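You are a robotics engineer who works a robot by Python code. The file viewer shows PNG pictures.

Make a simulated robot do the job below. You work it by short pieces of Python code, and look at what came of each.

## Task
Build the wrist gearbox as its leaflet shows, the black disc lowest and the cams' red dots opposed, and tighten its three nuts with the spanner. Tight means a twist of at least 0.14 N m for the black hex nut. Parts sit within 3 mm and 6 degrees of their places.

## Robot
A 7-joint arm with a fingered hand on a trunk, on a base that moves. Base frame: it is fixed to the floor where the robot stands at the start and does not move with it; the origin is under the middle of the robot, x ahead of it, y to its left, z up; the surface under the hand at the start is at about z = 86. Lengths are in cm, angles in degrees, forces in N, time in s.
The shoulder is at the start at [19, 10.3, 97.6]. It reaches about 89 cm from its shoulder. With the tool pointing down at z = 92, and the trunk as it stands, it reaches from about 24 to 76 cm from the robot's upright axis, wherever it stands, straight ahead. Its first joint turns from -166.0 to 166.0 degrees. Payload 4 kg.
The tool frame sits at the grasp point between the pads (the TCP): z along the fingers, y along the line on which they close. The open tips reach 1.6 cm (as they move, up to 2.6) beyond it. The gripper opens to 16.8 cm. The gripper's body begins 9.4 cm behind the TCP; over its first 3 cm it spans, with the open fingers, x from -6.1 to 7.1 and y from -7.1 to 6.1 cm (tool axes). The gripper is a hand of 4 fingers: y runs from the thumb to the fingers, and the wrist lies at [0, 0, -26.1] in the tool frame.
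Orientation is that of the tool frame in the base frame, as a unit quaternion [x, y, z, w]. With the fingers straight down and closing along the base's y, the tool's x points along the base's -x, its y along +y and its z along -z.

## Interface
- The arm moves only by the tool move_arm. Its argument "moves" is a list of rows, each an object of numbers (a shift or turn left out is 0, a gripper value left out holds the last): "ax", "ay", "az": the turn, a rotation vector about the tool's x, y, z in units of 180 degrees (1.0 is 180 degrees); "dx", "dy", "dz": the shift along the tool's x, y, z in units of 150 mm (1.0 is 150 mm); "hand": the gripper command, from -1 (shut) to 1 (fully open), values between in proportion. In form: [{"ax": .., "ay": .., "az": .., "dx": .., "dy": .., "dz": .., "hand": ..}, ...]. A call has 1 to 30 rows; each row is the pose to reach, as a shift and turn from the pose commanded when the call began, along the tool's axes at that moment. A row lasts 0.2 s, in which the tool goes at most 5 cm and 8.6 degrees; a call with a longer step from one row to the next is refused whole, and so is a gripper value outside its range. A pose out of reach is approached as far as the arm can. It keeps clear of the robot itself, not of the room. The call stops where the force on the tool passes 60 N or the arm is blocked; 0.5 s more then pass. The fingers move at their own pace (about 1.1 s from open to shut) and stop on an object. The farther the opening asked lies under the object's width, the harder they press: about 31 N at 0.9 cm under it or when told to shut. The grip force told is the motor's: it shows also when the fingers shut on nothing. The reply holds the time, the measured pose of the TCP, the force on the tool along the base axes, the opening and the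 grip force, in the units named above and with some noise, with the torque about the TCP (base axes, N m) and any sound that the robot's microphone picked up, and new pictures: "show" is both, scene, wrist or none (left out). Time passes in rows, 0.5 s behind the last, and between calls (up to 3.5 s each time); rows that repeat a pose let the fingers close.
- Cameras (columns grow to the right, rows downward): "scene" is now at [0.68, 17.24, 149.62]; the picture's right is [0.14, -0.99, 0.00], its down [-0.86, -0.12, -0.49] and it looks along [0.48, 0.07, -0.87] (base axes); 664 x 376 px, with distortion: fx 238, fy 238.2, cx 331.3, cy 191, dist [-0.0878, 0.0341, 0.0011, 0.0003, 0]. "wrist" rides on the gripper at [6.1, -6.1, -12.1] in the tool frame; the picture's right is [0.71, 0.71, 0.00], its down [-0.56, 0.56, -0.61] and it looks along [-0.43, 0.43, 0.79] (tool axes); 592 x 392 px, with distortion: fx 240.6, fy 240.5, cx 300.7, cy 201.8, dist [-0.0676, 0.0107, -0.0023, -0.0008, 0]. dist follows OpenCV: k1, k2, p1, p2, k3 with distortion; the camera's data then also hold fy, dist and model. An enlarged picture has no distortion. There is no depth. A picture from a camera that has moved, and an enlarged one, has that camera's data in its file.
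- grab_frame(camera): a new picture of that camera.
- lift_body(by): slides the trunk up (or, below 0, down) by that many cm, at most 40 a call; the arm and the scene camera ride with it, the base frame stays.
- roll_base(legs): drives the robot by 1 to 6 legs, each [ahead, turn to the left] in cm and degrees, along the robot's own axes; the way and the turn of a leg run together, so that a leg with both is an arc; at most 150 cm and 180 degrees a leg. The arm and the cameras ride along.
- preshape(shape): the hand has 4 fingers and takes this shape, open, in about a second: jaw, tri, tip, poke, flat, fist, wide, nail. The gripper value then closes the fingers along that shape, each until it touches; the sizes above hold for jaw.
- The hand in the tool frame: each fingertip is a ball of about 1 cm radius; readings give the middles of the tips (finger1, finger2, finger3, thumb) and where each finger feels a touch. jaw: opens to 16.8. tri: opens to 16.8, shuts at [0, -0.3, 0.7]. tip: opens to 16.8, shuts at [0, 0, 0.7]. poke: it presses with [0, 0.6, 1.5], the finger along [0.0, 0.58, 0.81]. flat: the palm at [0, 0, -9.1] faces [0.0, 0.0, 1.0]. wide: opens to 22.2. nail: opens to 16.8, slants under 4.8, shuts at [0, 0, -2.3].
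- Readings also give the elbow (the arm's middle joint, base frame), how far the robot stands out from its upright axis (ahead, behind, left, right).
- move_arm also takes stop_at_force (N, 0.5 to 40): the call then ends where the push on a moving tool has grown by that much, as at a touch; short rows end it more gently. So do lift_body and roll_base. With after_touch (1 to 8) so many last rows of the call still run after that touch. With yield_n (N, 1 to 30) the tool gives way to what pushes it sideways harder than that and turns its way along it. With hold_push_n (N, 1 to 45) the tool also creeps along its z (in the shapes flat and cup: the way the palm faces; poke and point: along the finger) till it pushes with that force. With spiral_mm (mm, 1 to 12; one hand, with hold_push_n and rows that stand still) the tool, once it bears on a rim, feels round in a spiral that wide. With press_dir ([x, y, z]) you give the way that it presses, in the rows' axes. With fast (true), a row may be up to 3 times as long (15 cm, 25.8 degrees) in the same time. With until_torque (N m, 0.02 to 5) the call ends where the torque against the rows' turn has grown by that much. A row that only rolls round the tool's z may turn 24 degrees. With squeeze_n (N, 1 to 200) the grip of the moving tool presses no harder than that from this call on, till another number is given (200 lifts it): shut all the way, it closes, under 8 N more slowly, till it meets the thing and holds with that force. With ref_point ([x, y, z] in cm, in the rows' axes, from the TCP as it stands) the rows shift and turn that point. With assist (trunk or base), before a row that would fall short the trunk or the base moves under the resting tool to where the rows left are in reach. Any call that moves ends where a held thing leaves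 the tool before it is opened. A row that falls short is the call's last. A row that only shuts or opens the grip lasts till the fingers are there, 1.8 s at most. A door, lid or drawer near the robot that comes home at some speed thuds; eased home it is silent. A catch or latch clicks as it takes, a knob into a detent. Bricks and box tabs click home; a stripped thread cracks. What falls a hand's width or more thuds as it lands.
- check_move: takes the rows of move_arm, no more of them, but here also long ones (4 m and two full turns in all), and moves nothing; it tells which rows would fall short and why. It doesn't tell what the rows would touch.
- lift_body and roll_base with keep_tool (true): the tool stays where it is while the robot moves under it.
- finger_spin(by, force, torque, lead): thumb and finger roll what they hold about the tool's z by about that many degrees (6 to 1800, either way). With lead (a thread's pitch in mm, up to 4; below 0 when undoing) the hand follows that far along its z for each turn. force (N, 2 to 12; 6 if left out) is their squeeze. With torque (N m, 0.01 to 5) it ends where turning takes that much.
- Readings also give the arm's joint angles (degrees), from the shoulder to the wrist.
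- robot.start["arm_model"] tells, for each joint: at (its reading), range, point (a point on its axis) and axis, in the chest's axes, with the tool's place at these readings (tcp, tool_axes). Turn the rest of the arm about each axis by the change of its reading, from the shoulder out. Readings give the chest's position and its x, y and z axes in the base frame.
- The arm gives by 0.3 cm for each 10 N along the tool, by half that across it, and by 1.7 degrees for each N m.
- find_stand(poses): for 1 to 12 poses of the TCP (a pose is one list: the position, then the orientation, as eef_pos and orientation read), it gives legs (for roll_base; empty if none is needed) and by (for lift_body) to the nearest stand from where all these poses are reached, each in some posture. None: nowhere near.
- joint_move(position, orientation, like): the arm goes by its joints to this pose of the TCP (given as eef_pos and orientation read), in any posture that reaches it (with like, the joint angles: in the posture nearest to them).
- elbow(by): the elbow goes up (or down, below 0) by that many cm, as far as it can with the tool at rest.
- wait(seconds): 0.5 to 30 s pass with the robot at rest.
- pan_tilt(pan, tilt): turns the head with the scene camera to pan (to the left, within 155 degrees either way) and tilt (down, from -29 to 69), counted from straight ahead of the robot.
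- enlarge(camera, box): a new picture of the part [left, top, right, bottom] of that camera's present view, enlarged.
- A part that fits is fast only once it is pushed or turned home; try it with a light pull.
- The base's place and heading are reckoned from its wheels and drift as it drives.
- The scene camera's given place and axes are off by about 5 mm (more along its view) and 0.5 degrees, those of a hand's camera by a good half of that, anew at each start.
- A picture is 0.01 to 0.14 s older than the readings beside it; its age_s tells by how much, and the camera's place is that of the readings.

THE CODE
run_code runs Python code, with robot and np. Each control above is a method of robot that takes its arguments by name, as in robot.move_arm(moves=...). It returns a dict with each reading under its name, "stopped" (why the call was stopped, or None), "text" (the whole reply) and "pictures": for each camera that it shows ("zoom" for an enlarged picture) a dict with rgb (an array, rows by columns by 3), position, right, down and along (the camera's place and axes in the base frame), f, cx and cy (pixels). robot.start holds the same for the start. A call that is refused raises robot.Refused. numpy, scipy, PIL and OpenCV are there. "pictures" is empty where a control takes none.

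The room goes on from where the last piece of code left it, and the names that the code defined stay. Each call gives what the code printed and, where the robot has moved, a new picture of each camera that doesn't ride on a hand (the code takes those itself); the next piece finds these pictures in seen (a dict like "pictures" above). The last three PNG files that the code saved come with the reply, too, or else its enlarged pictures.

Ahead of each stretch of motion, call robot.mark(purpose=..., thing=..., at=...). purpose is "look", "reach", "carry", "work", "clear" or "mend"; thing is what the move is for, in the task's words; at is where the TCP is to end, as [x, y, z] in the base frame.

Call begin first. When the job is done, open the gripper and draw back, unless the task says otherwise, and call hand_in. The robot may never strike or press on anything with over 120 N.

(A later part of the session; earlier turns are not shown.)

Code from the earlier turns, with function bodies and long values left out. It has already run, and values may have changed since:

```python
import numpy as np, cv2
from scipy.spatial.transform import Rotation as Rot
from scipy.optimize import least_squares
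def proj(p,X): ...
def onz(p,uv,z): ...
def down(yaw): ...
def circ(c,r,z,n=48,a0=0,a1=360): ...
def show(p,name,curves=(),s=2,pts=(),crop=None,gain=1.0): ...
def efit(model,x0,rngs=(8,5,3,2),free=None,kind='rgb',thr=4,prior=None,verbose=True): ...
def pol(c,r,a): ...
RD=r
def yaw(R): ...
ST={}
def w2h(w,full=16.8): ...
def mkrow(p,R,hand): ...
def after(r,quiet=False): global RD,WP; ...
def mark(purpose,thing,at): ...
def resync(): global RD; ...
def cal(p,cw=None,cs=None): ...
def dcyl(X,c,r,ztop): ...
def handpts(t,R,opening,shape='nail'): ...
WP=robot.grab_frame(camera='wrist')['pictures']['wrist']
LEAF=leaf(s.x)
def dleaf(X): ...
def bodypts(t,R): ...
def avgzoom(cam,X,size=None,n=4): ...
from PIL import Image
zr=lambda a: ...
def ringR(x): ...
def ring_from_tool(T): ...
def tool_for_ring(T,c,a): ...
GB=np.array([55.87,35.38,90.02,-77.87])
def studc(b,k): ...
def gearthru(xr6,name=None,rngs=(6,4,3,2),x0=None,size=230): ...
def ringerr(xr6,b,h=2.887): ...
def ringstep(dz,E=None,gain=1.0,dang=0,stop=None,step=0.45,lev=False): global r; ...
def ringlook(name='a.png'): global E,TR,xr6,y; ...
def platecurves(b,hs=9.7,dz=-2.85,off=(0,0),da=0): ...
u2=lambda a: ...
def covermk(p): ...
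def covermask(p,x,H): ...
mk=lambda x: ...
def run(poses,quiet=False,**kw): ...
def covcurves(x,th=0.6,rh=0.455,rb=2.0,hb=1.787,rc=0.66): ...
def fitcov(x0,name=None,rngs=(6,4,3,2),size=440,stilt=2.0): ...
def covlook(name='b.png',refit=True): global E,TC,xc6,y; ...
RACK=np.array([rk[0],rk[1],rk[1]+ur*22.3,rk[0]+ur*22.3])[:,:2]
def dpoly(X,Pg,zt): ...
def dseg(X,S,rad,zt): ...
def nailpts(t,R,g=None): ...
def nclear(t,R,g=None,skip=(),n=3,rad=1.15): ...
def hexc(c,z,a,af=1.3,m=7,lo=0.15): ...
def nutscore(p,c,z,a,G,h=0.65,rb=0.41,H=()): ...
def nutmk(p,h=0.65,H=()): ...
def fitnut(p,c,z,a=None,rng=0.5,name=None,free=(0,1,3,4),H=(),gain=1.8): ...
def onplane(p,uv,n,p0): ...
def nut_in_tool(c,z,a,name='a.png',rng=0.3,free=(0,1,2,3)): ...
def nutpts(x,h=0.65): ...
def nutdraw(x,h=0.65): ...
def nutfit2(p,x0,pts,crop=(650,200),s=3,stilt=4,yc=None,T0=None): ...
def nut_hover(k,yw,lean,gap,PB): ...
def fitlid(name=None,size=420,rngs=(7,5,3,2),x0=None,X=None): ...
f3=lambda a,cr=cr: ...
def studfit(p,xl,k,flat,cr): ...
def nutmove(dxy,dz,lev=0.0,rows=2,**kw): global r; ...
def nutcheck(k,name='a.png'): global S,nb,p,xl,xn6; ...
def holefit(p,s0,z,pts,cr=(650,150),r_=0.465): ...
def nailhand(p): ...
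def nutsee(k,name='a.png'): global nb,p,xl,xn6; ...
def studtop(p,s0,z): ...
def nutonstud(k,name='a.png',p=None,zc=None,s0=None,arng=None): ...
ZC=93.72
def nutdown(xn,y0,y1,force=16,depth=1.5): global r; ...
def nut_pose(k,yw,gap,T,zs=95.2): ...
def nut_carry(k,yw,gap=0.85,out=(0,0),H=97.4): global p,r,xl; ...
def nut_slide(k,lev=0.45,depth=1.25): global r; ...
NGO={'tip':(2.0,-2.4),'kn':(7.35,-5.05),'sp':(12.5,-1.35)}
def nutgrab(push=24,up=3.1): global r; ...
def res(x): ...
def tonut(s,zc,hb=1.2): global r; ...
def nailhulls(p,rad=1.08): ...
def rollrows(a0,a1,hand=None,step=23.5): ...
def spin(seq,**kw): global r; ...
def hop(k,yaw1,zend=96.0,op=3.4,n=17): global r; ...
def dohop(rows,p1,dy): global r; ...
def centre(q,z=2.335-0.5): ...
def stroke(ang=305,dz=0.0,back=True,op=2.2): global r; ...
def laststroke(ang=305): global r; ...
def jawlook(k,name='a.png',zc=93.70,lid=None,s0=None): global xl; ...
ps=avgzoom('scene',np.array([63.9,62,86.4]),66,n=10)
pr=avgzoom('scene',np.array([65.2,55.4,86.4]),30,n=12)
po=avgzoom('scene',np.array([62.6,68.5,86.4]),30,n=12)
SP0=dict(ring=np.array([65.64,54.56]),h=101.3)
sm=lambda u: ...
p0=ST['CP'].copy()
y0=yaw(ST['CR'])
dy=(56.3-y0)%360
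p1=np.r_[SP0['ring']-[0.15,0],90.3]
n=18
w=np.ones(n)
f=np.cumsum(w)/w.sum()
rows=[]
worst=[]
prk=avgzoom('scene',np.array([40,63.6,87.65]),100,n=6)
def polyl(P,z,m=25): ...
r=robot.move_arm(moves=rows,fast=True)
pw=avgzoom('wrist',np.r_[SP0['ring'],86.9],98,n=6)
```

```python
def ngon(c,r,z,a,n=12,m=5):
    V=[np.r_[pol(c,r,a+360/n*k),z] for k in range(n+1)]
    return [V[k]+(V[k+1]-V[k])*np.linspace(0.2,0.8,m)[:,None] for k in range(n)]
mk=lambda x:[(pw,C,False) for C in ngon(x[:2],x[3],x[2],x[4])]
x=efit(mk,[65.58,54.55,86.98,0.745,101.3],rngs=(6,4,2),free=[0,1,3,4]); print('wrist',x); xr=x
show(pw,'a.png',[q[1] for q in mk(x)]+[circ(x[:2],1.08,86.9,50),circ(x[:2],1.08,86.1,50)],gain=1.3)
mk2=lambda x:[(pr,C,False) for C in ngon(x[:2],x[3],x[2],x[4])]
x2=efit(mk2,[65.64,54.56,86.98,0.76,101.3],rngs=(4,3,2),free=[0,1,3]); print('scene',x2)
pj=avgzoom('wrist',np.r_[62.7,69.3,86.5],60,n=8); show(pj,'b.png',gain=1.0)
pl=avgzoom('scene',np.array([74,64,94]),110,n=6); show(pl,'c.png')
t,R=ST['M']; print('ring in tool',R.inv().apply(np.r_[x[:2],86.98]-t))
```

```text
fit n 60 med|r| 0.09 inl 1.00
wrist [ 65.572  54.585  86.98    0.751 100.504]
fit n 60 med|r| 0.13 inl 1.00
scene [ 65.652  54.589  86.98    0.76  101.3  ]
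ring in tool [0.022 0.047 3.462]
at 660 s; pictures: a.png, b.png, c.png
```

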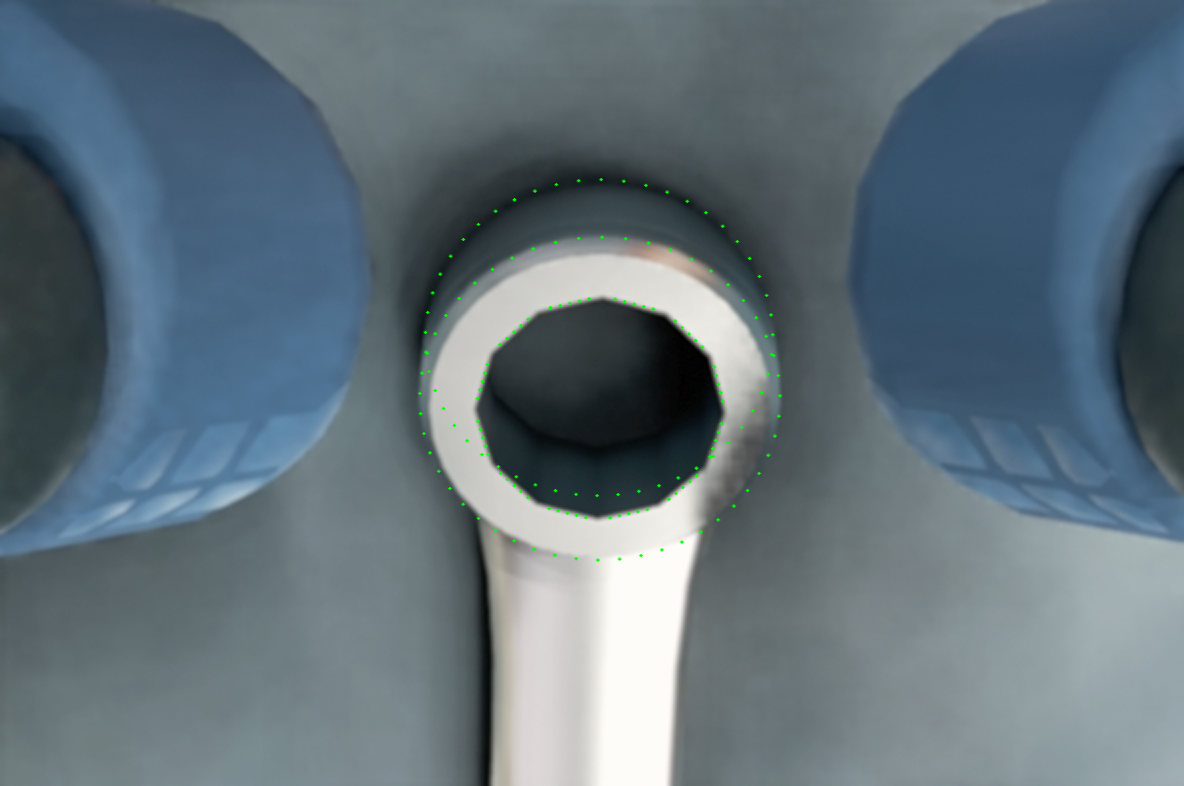

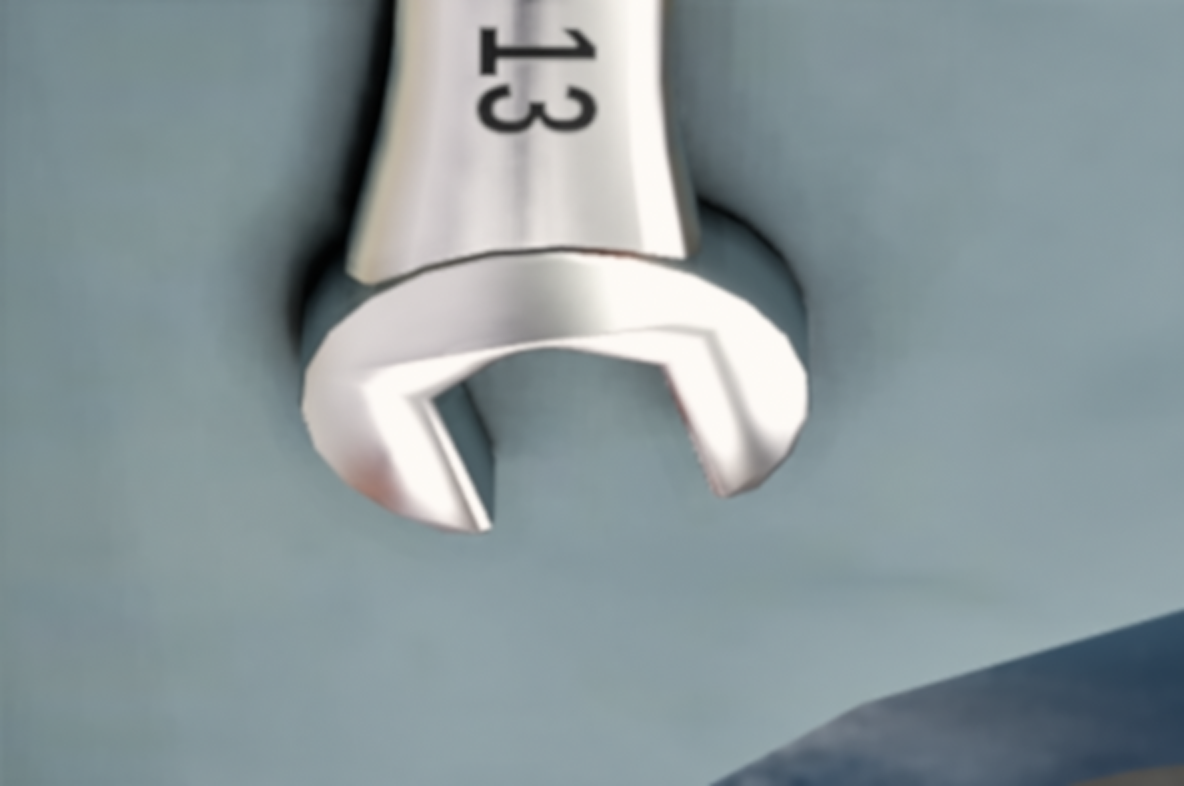

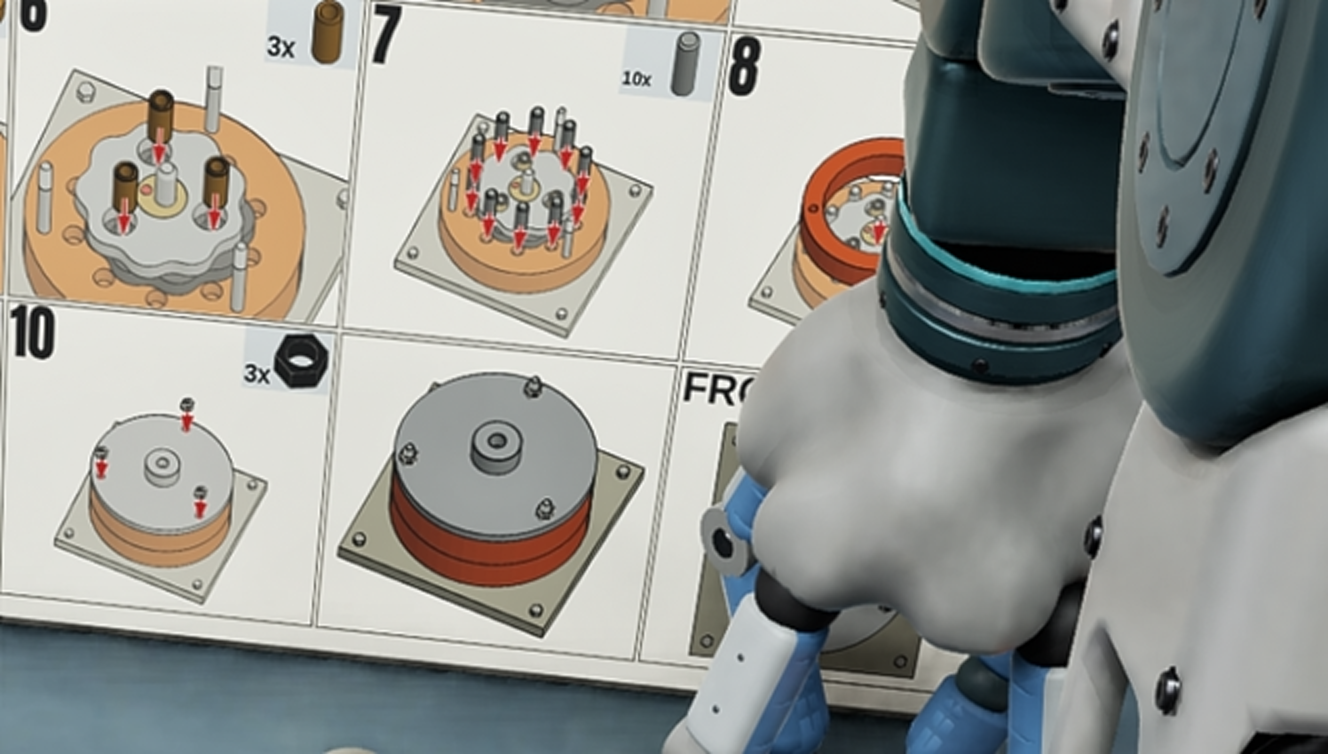

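```python
U=lambda a,b: (u2(a,b) if u2.__code__.co_argcount==2 else u2((a,b)))
P={k:onz(pj,U(*v),86.58)[0,:2] for k,v in dict(L0=(430,400),L1=(493,527),R0=(666,366),R1=(717,495),T=(545,347),oL=(302,410),oR=(808,390),oT=(560,250),oL2=(380,505),oR2=(770,476)).items()}
e=np.array([np.cos(np.radians(100.6)),np.sin(np.radians(100.6))]); nrm=np.array([-e[1],e[0]])
for k,v in P.items(): print(k,v,'s %.3f lat %.3f'%((v-xr[:2])@e,(v-xr[:2])@nrm))
d1=P['L1']-P['L0']; d2=P['R1']-P['R0']; a1,a2=[np.degrees(np.arctan2(d[1],d[0])) for d in(d1,d2)]; print(a1,a2)
am=np.radians((a1+a2)/2); nn=np.array([-np.sin(am),np.cos(am)]); print('gap',(P['R0']-P['L0'])@nn,(P['R1']-P['L1'])@nn)
Q=np.array([P[k] for k in('oL','oR','oT','oL2','oR2')]); s=least_squares(lambda c:np.linalg.norm(Q-c[:2],axis=1)-c[2],[62.7,69.3,1.4]); print(s.x,s.fun,(s.x[:2]-xr[:2])@e,(s.x[:2]-xr[:2])@nrm)
```

```text
L0 [63.587 69.407] s 14.934 lat -0.775
L1 [62.989 70.602] s 16.219 lat -0.407
R0 [62.305 68.817] s 14.591 lat 0.593
R1 [61.739 70.02 ] s 15.877 lat 0.928
T [63.028 68.772] s 14.413 lat -0.109
oL [64.304 69.647] s 15.039 lat -1.524
oR [61.445 68.888] s 14.818 lat 1.426
oT [63.12  67.859] s 13.499 lat -0.031
oL2 [63.694 70.507] s 15.996 lat -1.082
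oR2 [61.472 69.77 ] s 15.680 lat 1.237
116.5890699496416 115.19094280492774
gap 1.4107123712753196 1.3781806804232015
[62.864 69.301  1.471] [ 0.01   0.007 -0.007 -0.008 -0.002] 14.963412945945965 -0.04510280050915074
at 660 s; pictures: none, as the robot has not moved
```

```python
t,R=ST['M']; d=R.apply([0.07,-0.02,0])[:2]; p0=ST['CP'].copy(); pe=np.r_[p0[:2]+d,87.35]
mark('reach','spanner',np.r_[pe[:2],87.75])
P=[(np.r_[p0[:2]+d*min(1,(i+1)/2),z],down(55.8),w2h(3.7)) for i,z in enumerate([89.8,89.2,88.7,88.3,88.05,87.85,87.7,87.55,87.4])]
r=run(P,stop_at_force=2.5); print(RD['fingertips'],RD.get('touch'))
pw=avgzoom('wrist',np.r_[xr[:2],86.9],130,n=4); x=efit(lambda x:[(pw,C,False) for C in ngon(x[:2],0.751,x[2],x[3])],[xr[0],xr[1],86.98,100.5],rngs=(6,4,2),free=[0,1,3]); t,R=ST['M']; print(x,R.inv().apply(np.r_[x[:2],86.98]-t))
show(pw,'a.png',ngon(x[:2],0.751,x[2],x[3]),gain=1.3)
```

```text
t 662.2 stop: stopped in row 9: the force on the tool changed by as much as was asked; the commanded pose now lies on the row's line, as far along as the tool got | tcp [65.582 54.535 87.803] yaw 55.76 tilt [ 0.25  -0.002] err [0.114 0.044 0.403] trunk [-54.1, 4.9]
    {'ft_force': [0.9, -0.3, 0.3], 'ft_torque': [0.02, 0.02, 0.0], 'grip_width': 3.81, 'finger_force': 0.1, 'touch': [[2.93, 0.21, 1.81], None, None, None], 'joint angles': [-17.7, 14.9, 17.8, 112.3, 0.0, 49.7, -127.9], "joints allow a turn about the tool's z of": [310.0, -50.0], 'stops so far': '3, the hardest at 103 N', 'stopped in row 9': "the force on the tool changed by as much as was asked; the commanded pose now lies on the row's line, as far along as the tool got"}
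   resync cmd [65.533 54.459 87.715] yaw 55.80 tilt [ 0.111 -0.006] meas-cmd [0.049 0.076 0.088]
[[2.84, -0.06, 0.65], [0.0, 2.73, 0.72], [-2.81, -0.03, 0.77], [0.03, -2.77, 0.61]] [[2.93, 0.21, 1.81], None, None, None]
fit n 60 med|r| 0.19 inl 1.00
[ 65.587  54.648  86.98  100.363] [-0.095  0.063  0.823]
at 662 s; pictures: scene, a.png
```

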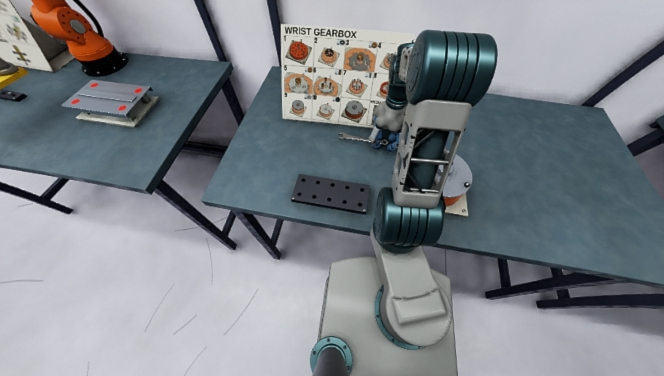

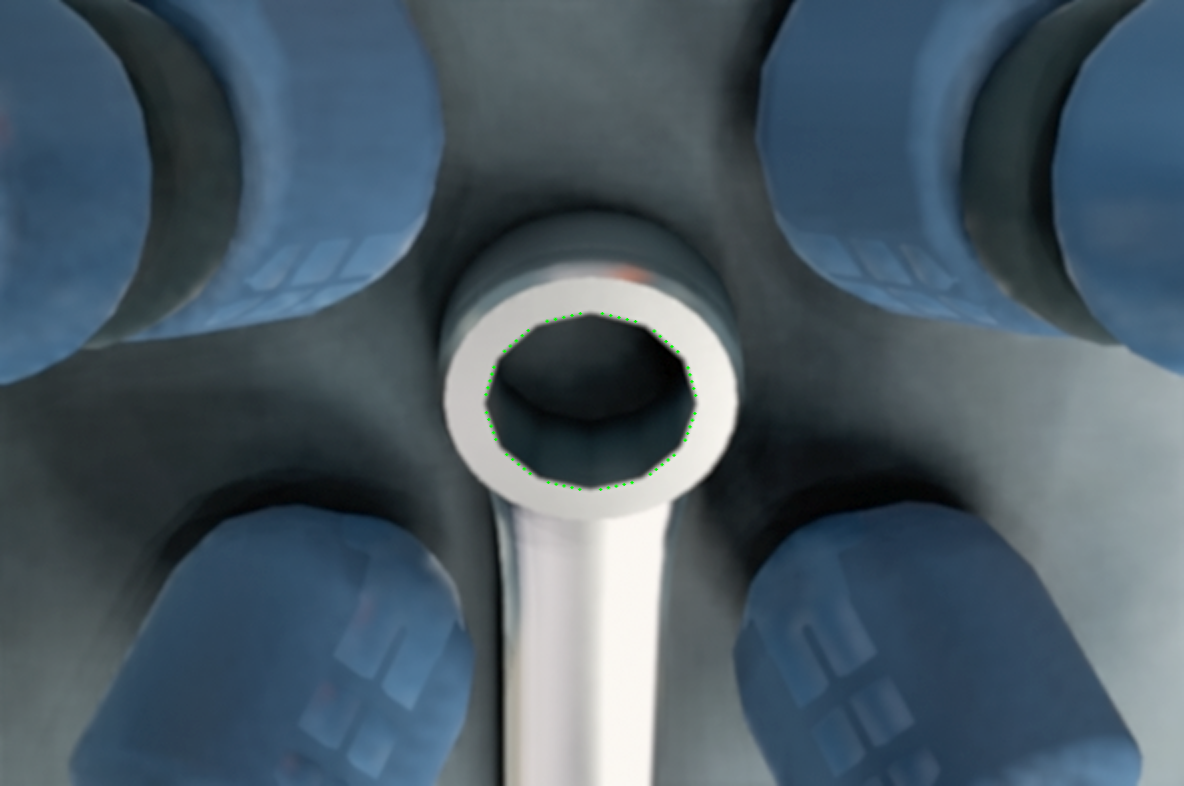

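```python
mark('reach','spanner',ST['CP'])
pc=ST['CP']-[0,0,0.12]
r=run([(pc,ST['CR'],w2h(3.0)),(pc,ST['CR'],-1.0),(pc,ST['CR'],-1.0)],squeeze_n=6); print(RD['fingertips'],RD.get('touch'))
pw=avgzoom('wrist',np.r_[xr[:2],86.9],130,n=4); x=efit(lambda x:[(pw,C,False) for C in ngon(x[:2],0.751,x[2],x[3])],x,rngs=(10,6,4,2),free=[0,1,3]); t,R=ST['M']; print(x,R.inv().apply(np.r_[x[:2],86.98]-t))
show(pw,'a.png',ngon(x[:2],0.751,x[2],x[3]),gain=1.3)
```

```text
t 663.5 stop: None | tcp [65.605 54.553 87.794] yaw 55.74 tilt [0.3   0.083] err [0.072 0.094 0.199] trunk [-54.1, 4.9]
    {'ft_force': [-0.9, 0.3, 2.6], 'mean force': [0.05, -0.29, 3.71], 'ft_torque': [0.06, -0.03, 0.0], 'grip_width': 1.68, 'finger_force': 5.4, 'touch': [[0.96, 0.11, 0.94], [-0.18, 1.36, 1.2], [-1.26, 0.18, 1.23], [-0.23, -1.05, 0.92]], 'joint angles': [-17.7, 14.9, 17.8, 112.3, -0.1, 49.6, -127.9], "joints allow a turn about the tool's z of": [310.0, -50.0], 'stops so far': '3, the hardest at 103 N'}
[[1.69, 0.0, 0.64], [0.01, 1.81, 0.65], [-1.69, 0.0, 0.69], [0.03, -1.74, 0.59]] [[0.96, 0.11, 0.94], [-0.18, 1.36, 1.2], [-1.26, 0.18, 1.23], [-0.23, -1.05, 0.92]]
fit n 43 med|r| 0.32 inl 0.84
[65.438 54.613 86.98  96.609] [0.048 0.175 0.813]
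at 663 s; pictures: scene, a.png
```

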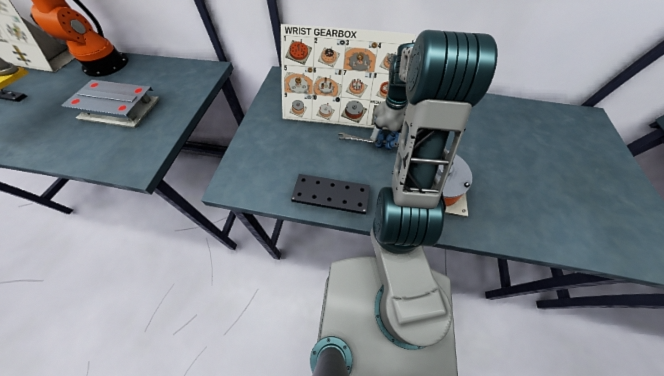

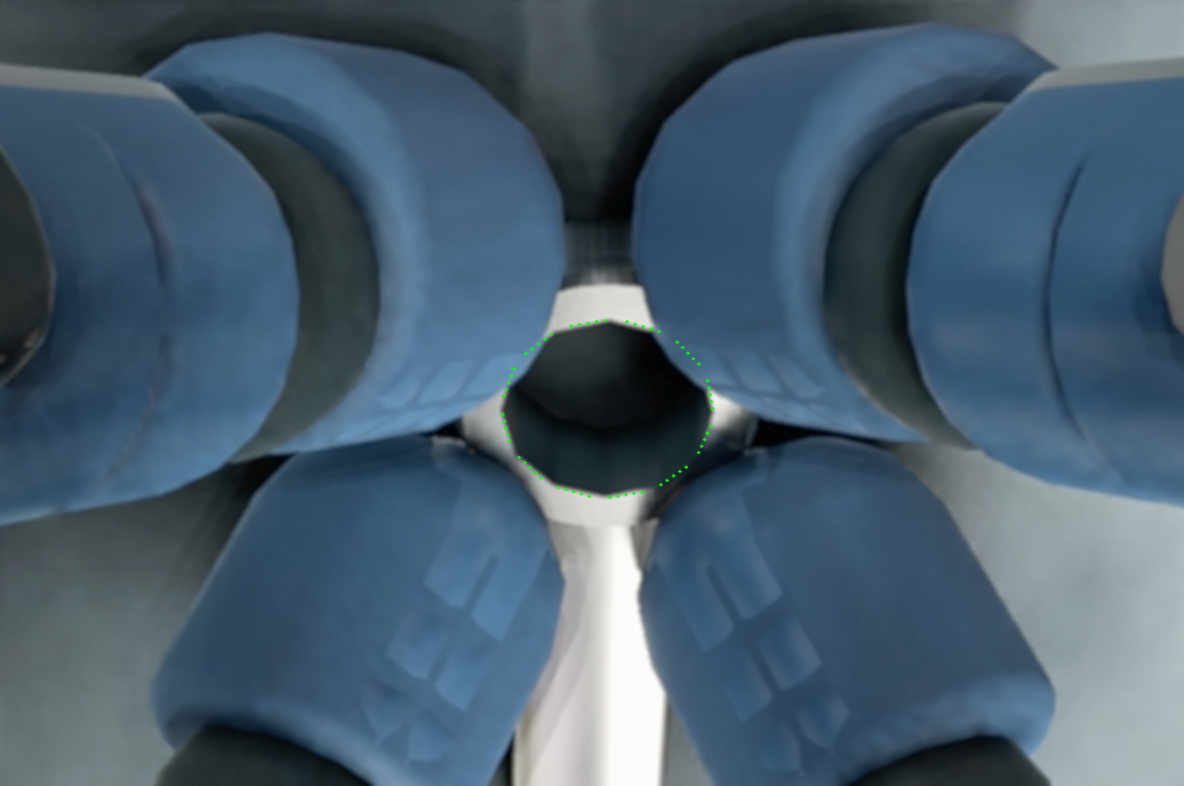

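```python
hdir=100.4; ring0=np.r_[ST['CP'][:2],87.72]; R00=ST['CR']
def dragpose(pitch,h=100.4,jaw=None):
    "TCP pose with the ring end raised by pitch about the jaw's tip on the table"
    e0=np.r_[pol((0,0),1,hdir),0]; tip0=np.r_[ring0[:2],86.03]+16.0*e0; tip=tip0 if jaw is None else np.r_[jaw,86.03]
    Q=zr(h-hdir)*Rot.from_rotvec(np.radians(pitch)*np.cross([0,0,1],e0))
    return tip+Q.apply(ring0-tip0),Q*R00
for pt in(0,3,8): p,R=dragpose(pt); print(p,R.apply([0,0,1]))
mark('carry','spanner',[44.4,57.8,89.6])
r=run([dragpose(pt)+(None,) for pt in(0.3,1.2,2.5)]); print(RD['fingertips'],RD.get('touch'))
t,R=ST['M']; pw=avgzoom('wrist',t+R.apply([0,0,0.9]),130,n=4); show(pw,'a.png',gain=1.3)
pr=avgzoom('scene',np.array([64.5,59,86.8]),56,n=6); show(pr,'b.png',gain=1.3)
```

```text
[65.533 54.459 87.72 ] [ 0.002 -0.    -1.   ]
[65.513 54.567 88.555] [ 0.011 -0.052 -0.999]
[65.462 54.843 89.93 ] [ 0.027 -0.137 -0.99 ]
t 664.6 stop: None | tcp [65.551 54.648 88.381] yaw 55.78 tilt [ 0.798 -2.42 ] err [ 0.034  0.102 -0.035] trunk [-54.1, 4.9]
    {'ft_force': [0.2, -1.5, -0.3], 'ft_torque': [-0.03, -0.02, -0.02], 'grip_width': 1.55, 'finger_force': 3.7, 'touch': [[0.92, -0.23, 1.0], [-0.59, 1.6, 1.59], [-1.39, 0.53, 1.66], None], 'joint angles': [-18.8, 13.5, 17.6, 111.4, 4.1, 51.0, -128.8], "joints allow a turn about the tool's z of": [310.0, -50.0], 'stops so far': '3, the hardest at 103 N'}
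[[1.23, -0.03, 0.38], [-0.06, 1.54, 0.61], [-1.48, 0.01, 0.63], [0.05, -1.29, 0.53]] [[0.92, -0.23, 1.0], [-0.59, 1.6, 1.59], [-1.39, 0.53, 1.66], None]
at 665 s; pictures: scene, a.png, b.png
```

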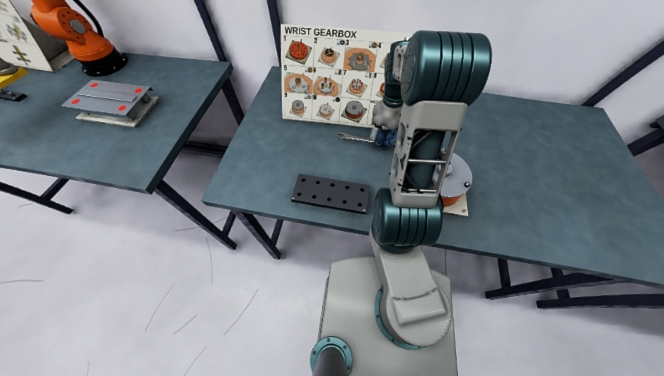

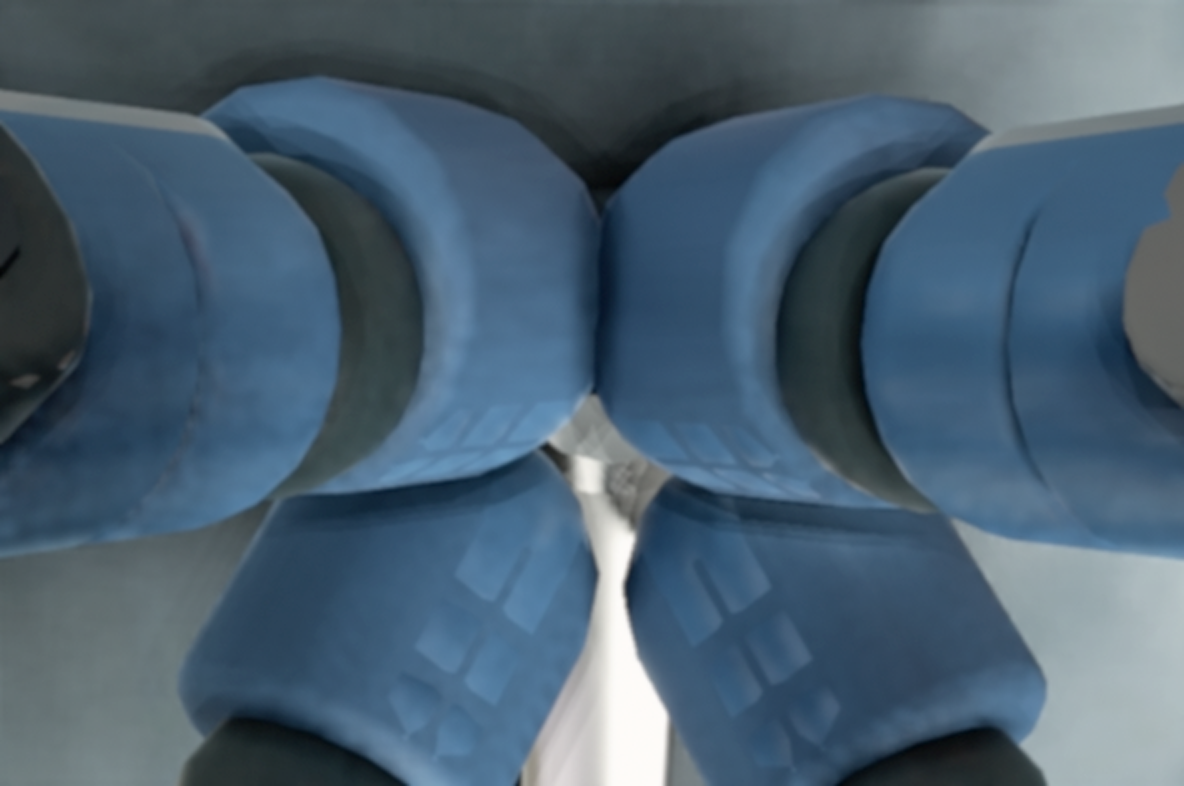

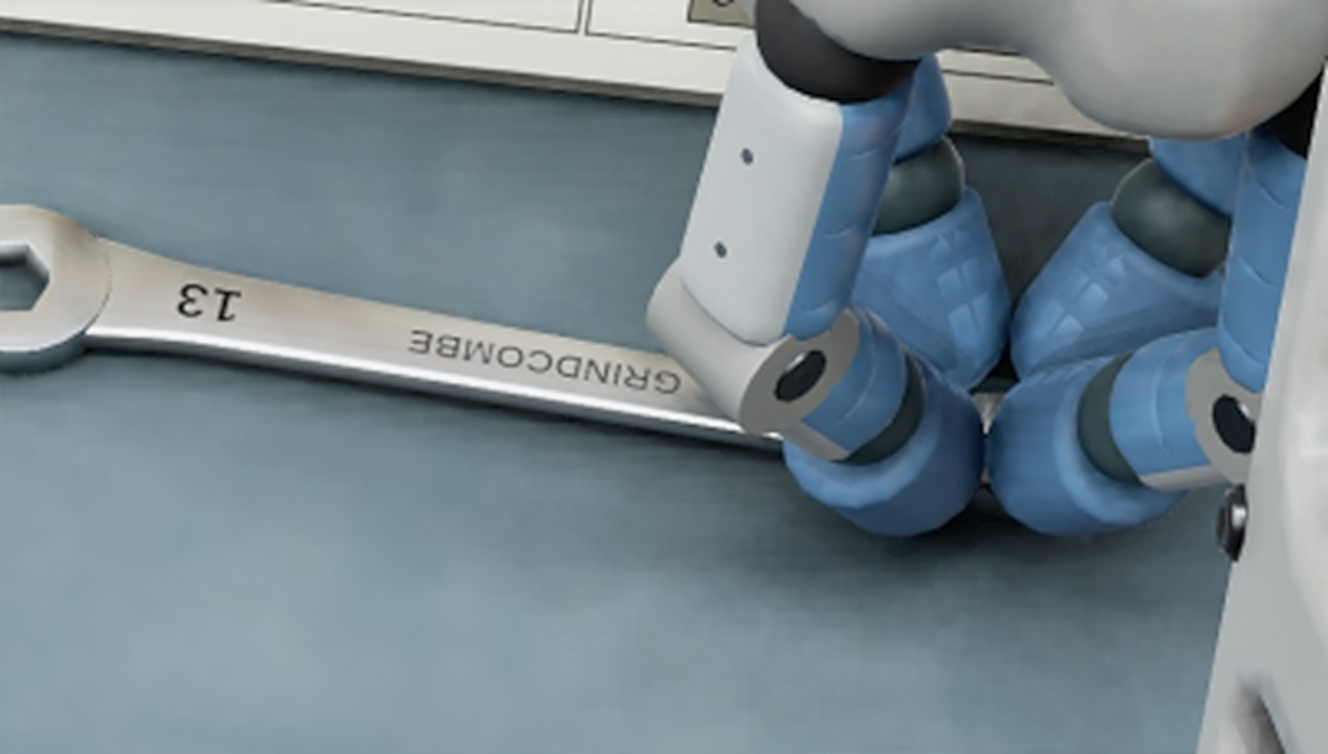

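```python
def ortho(p,c,h,z,S=(-2,18),L=(-3,3),k=66):
    e=np.array(pol((0,0),1,h)); n=np.array([-e[1],e[0]]); s=np.arange(S[0],S[1],1/k); l=np.arange(L[1],L[0],-1/k)
    SS,LL=np.meshgrid(s,l); Z=z(SS) if callable(z) else np.full(SS.shape,z); X=np.c_[(c[0]+SS*e[0]+LL*n[0]).ravel(),(c[1]+SS*e[1]+LL*n[1]).ravel(),Z.ravel()]
    uv=proj(p,X).astype(np.float32).reshape(SS.shape+(2,)); return cv2.remap(p['rgb'],uv[...,0],uv[...,1],cv2.INTER_CUBIC)
pn=avgzoom('scene',np.array([63.9,62,86.4]),66,n=8)
A=ortho(ps,x2[:2],100.6,86.6); B=ortho(pn,x2[:2],100.6,86.6); im=np.vstack([A,B]).copy()
for y in (198,198+396): im[y,::6]=(0,255,0)
Image.fromarray(im).save('a.png'); print(ps['position'],pn['position'])
M=A.copy(); M[...,0]=B[...,0]; Image.fromarray(M).save('b.png')
```

```text
[  8.545  49.875 149.268] [  8.555  49.865 149.288]
at 665 s; pictures: a.png, b.png
```

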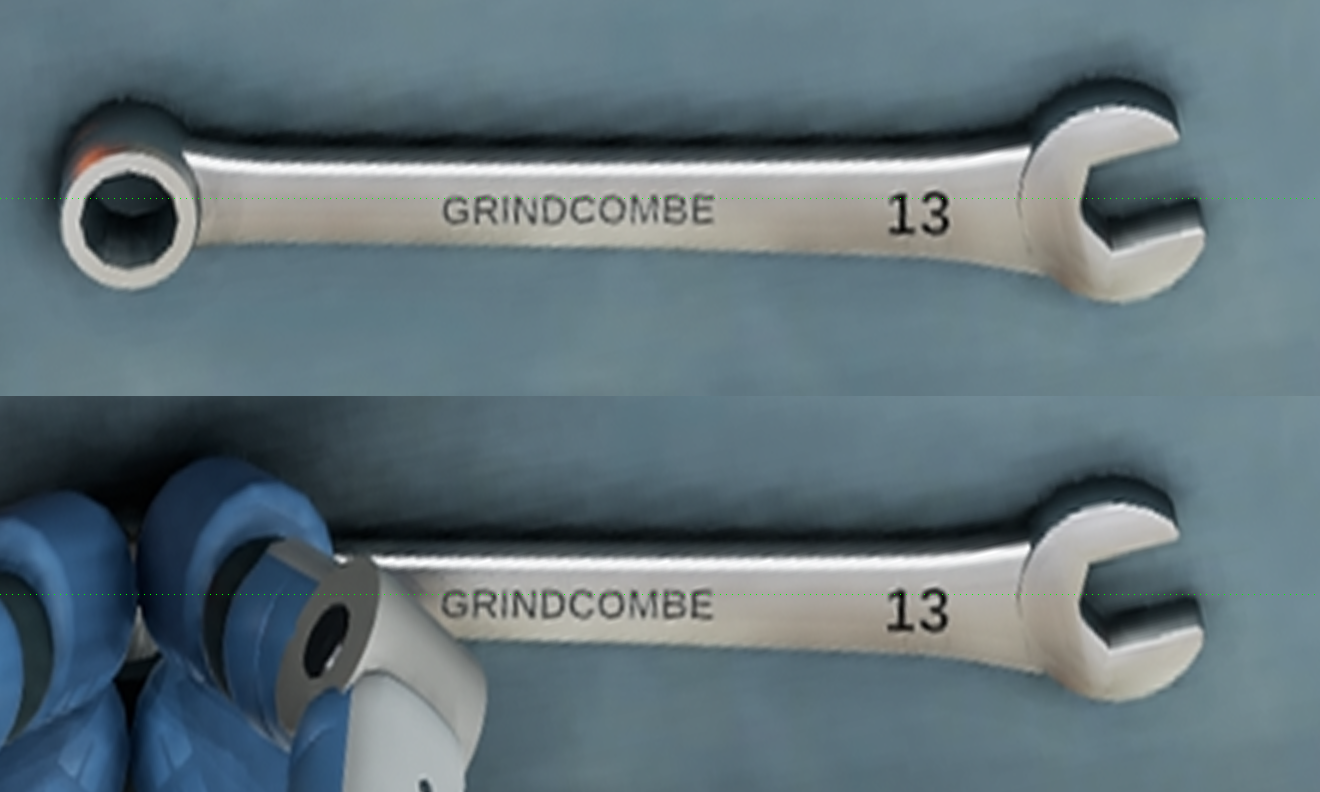

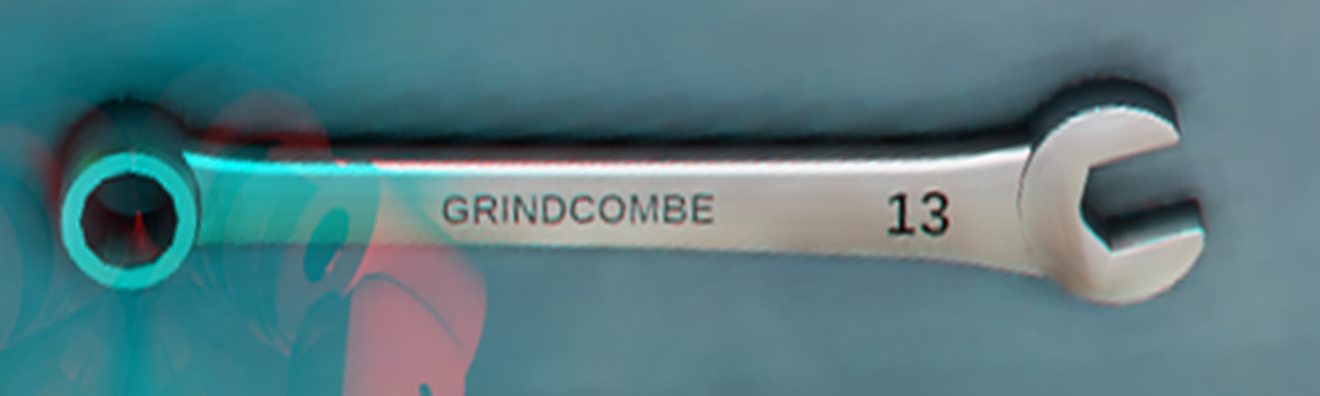

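```python
hd=100.2; e=np.array(pol((0,0),1,hd)); rc=np.array([65.52,54.6]); g=rc+7.9*e
p0=ST['CP'].copy(); R0c=ST['CR']; p1=np.r_[g,89.2]; yw1=hd+135-360; n=11
w=np.ones(n); w[0]=0.15; w[1]=0.5; w[-1]=0.5; f=np.cumsum(w)/w.sum(); P=[(p0,R0c,w2h(4.0))]; lean0=R0c*down(yaw(R0c)).inv(); y0=yaw(R0c)
for u in f:
    xy=p0[:2]+(g-p0[:2])*sm((u-0.05)/0.9); z=p0[2]+(89.9-p0[2])*sm(u/0.14)+(89.2-89.9)*sm((u-0.6)/0.4)
    R=Rot.from_rotvec(lean0.as_rotvec()*(1-sm(u/0.5)))*down(y0+(yw1-y0)*u); P.append((np.r_[xy,z],R,w2h(4.0)))
    X=handpts(P[-1][0],R,4.0,'jaw'); Bp,rb=bodypts(P[-1][0],R); print('%.2f z %.2f leaf %.1f body %.1f'%(u,z,dleaf(X).min()-1.15,(dleaf(Bp)-rb).min()),end=' | ')
print(robot.check_move(moves=[mkrow(*q) for q in P])['text'])
mark('mend','spanner',p1)
r=run(P,fast=True)
pw=avgzoom('wrist',np.r_[rc+14.9*e,86.5],98,n=6); show(pw,'a.png',gain=1.0); show(cal(WP),'b.png')
```

```text
0.02 z 88.47 leaf 3.3 body 6.2 | 0.07 z 89.17 leaf 3.4 body 6.6 | 0.18 z 89.90 leaf 3.3 body 6.9 | 0.29 z 89.90 leaf 3.3 body 6.9 | 0.40 z 89.90 leaf 3.7 body 6.8 | 0.51 z 89.90 leaf 3.8 body 6.7 | 0.62 z 89.90 leaf 3.2 body 6.6 | 0.73 z 89.73 leaf 2.8 body 6.4 | 0.84 z 89.46 leaf 2.8 body 6.2 | 0.95 z 89.24 leaf 3.2 body 6.1 | 1.00 z 89.20 leaf 3.2 body 6.1 | would fall short: row 12 (row 12: joint 7 at its end (1 is at the shoulder); short by 0.1 cm and 107.0 degrees; another posture of the arm reaches the last pose; with assist the robot looks for a place from which the rows are in reach)
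fingertips at the last pose, as now bent (base frame): [[64.9, 63.4, 88.8], [65.6, 61.5, 88.6], [63.4, 61.2, 88.6], [63.2, 63.2, 88.7]]
t 668.1 stop: None | tcp [64.284 62.435 89.216] yaw -125.17 tilt [-0.135 -0.262] err [0.163 0.06  0.016] trunk [-54.1, 4.9]
    {'ft_force': [0.0, -0.5, 0.1], 'ft_torque': [0.02, -0.02, -0.01], 'grip_width': 3.96, 'finger_force': 0.1, 'joint angles': [-44.2, 39.4, 25.4, 97.4, 0.2, 57.3, 54.7], "joints allow a turn about the tool's z of": [120.0, -240.0], 'stops so far': '3, the hardest at 103 N'}
at 668 s; pictures: scene, a.png, b.png
```

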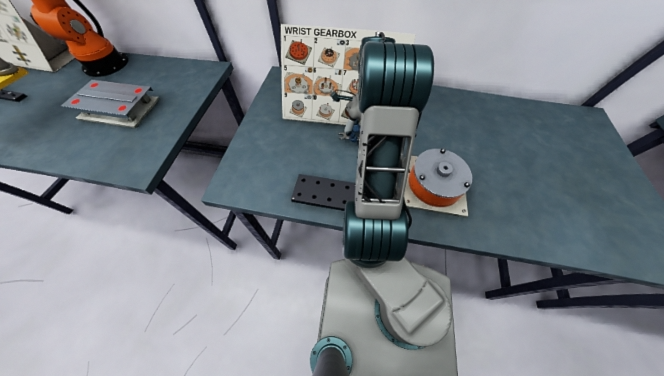

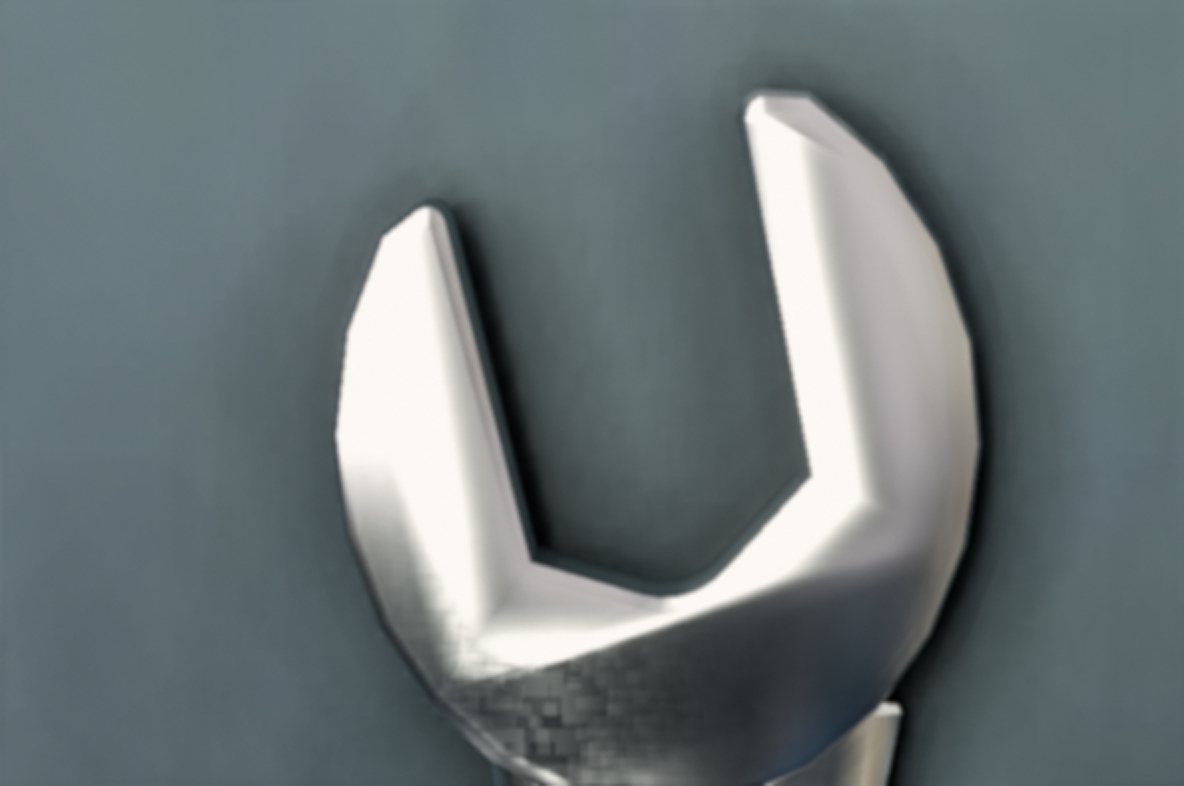

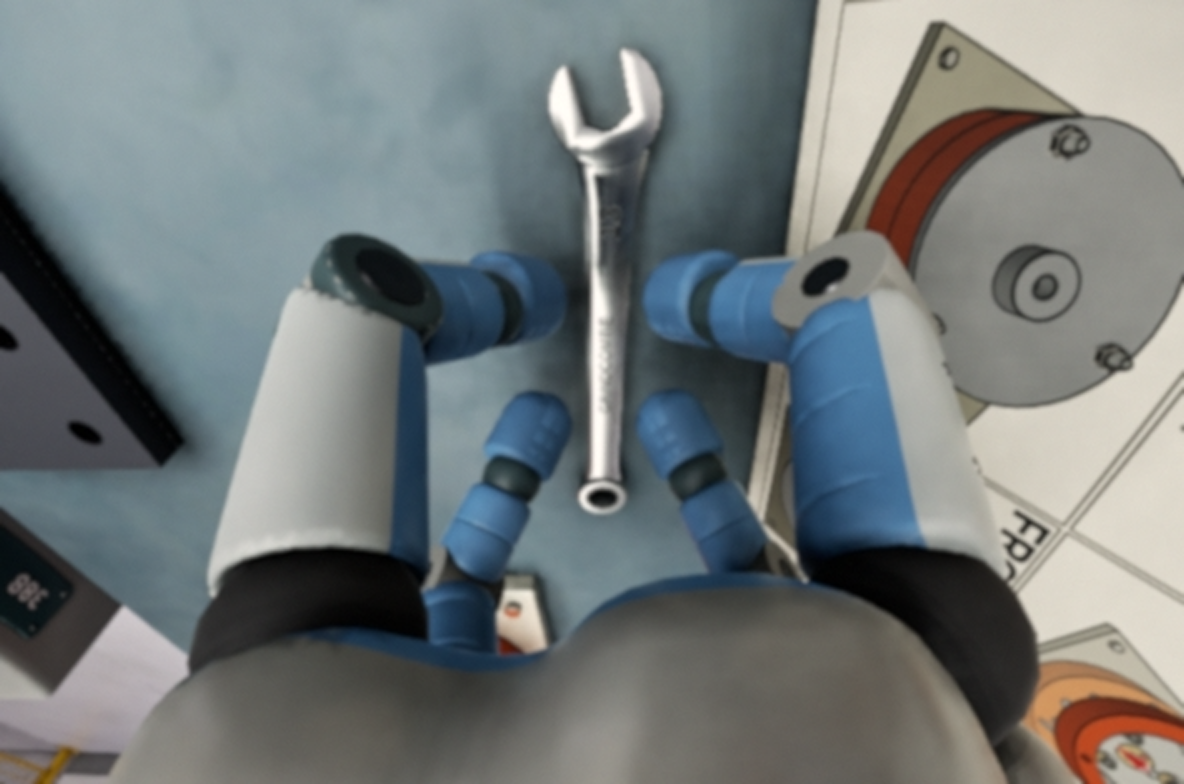

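```python
P={k:onz(pw,U(*v),86.58)[0,:2] for k,v in dict(L0=(533,560),L1=(443,215),R0=(811,476),R1=(746,120),T=(675,598),oL=(336,432),oR=(978,440),oL2=(383,236),oR2=(884,163),oL3=(388,632),oR3=(928,637)).items()}
d1=P['L1']-P['L0']; d2=P['R1']-P['R0']; a1,a2=[np.degrees(np.arctan2(d[1],d[0])) for d in(d1,d2)]; am=(a1+a2)/2; print(a1,a2)
ea=np.array(pol((0,0),1,am)); na=np.array([-ea[1],ea[0]]); N0=(P['L0']+P['R0'])/2+0.40*ea
for k,v in P.items(): print(k,'along %.3f lat %.3f'%((v-N0)@ea,(v-N0)@na))
print('N0',N0,am)
prg=avgzoom('wrist',np.r_[rc,86.98],98,n=5); x=efit(lambda x:[(prg,C,False) for C in ngon(x[:2],0.751,x[2],x[3])],[rc[0],rc[1],86.98,100.5],rngs=(14,8,4,2),free=[0,1,3]); print('ring',x); show(prg,'b.png',ngon(x[:2],0.751,x[2],x[3]))
ph=avgzoom('wrist',np.r_[g,86.5],200,n=5); A=ortho(ph,rc,100.2,86.5,S=(2,14),L=(-3,3),k=100); A=A.copy(); A[300,::6]=(0,255,0); A[::6,590]=(0,255,0); Image.fromarray(A).save('a.png')
t,R=ST['M']; print('jaw in tool',R.inv().apply(np.r_[N0,86.58]-t),'ring in tool',R.inv().apply(np.r_[x[:2],86.98]-t), 'len',np.linalg.norm(N0-x[:2]),np.degrees(np.arctan2(*(N0-x[:2])[::-1])))
```

```text
115.21748226558827 114.00179963680846
L0 along -0.397 lat 0.669
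L1 along 0.973 lat 0.683
R0 along -0.403 lat -0.669
R1 along 0.956 lat -0.683
T along -0.721 lat 0.062
oL along 0.325 lat 1.400
oR along -0.462 lat -1.442
oL2 along 0.969 lat 0.962
oR2 along 0.656 lat -1.230
oL3 along -0.506 lat 1.421
oR3 along -1.189 lat -1.066
N0 [63.158 69.233] 114.60964095119837
fit n 60 med|r| 0.17 inl 1.00
ring [65.662 54.416 86.98  99.355]
jaw in tool [ 4.921 -4.838  2.607] ring in tool [-5.75   5.744  2.269] len 15.026555323381046 99.59597782453248
at 668 s; pictures: b.png, a.png
```

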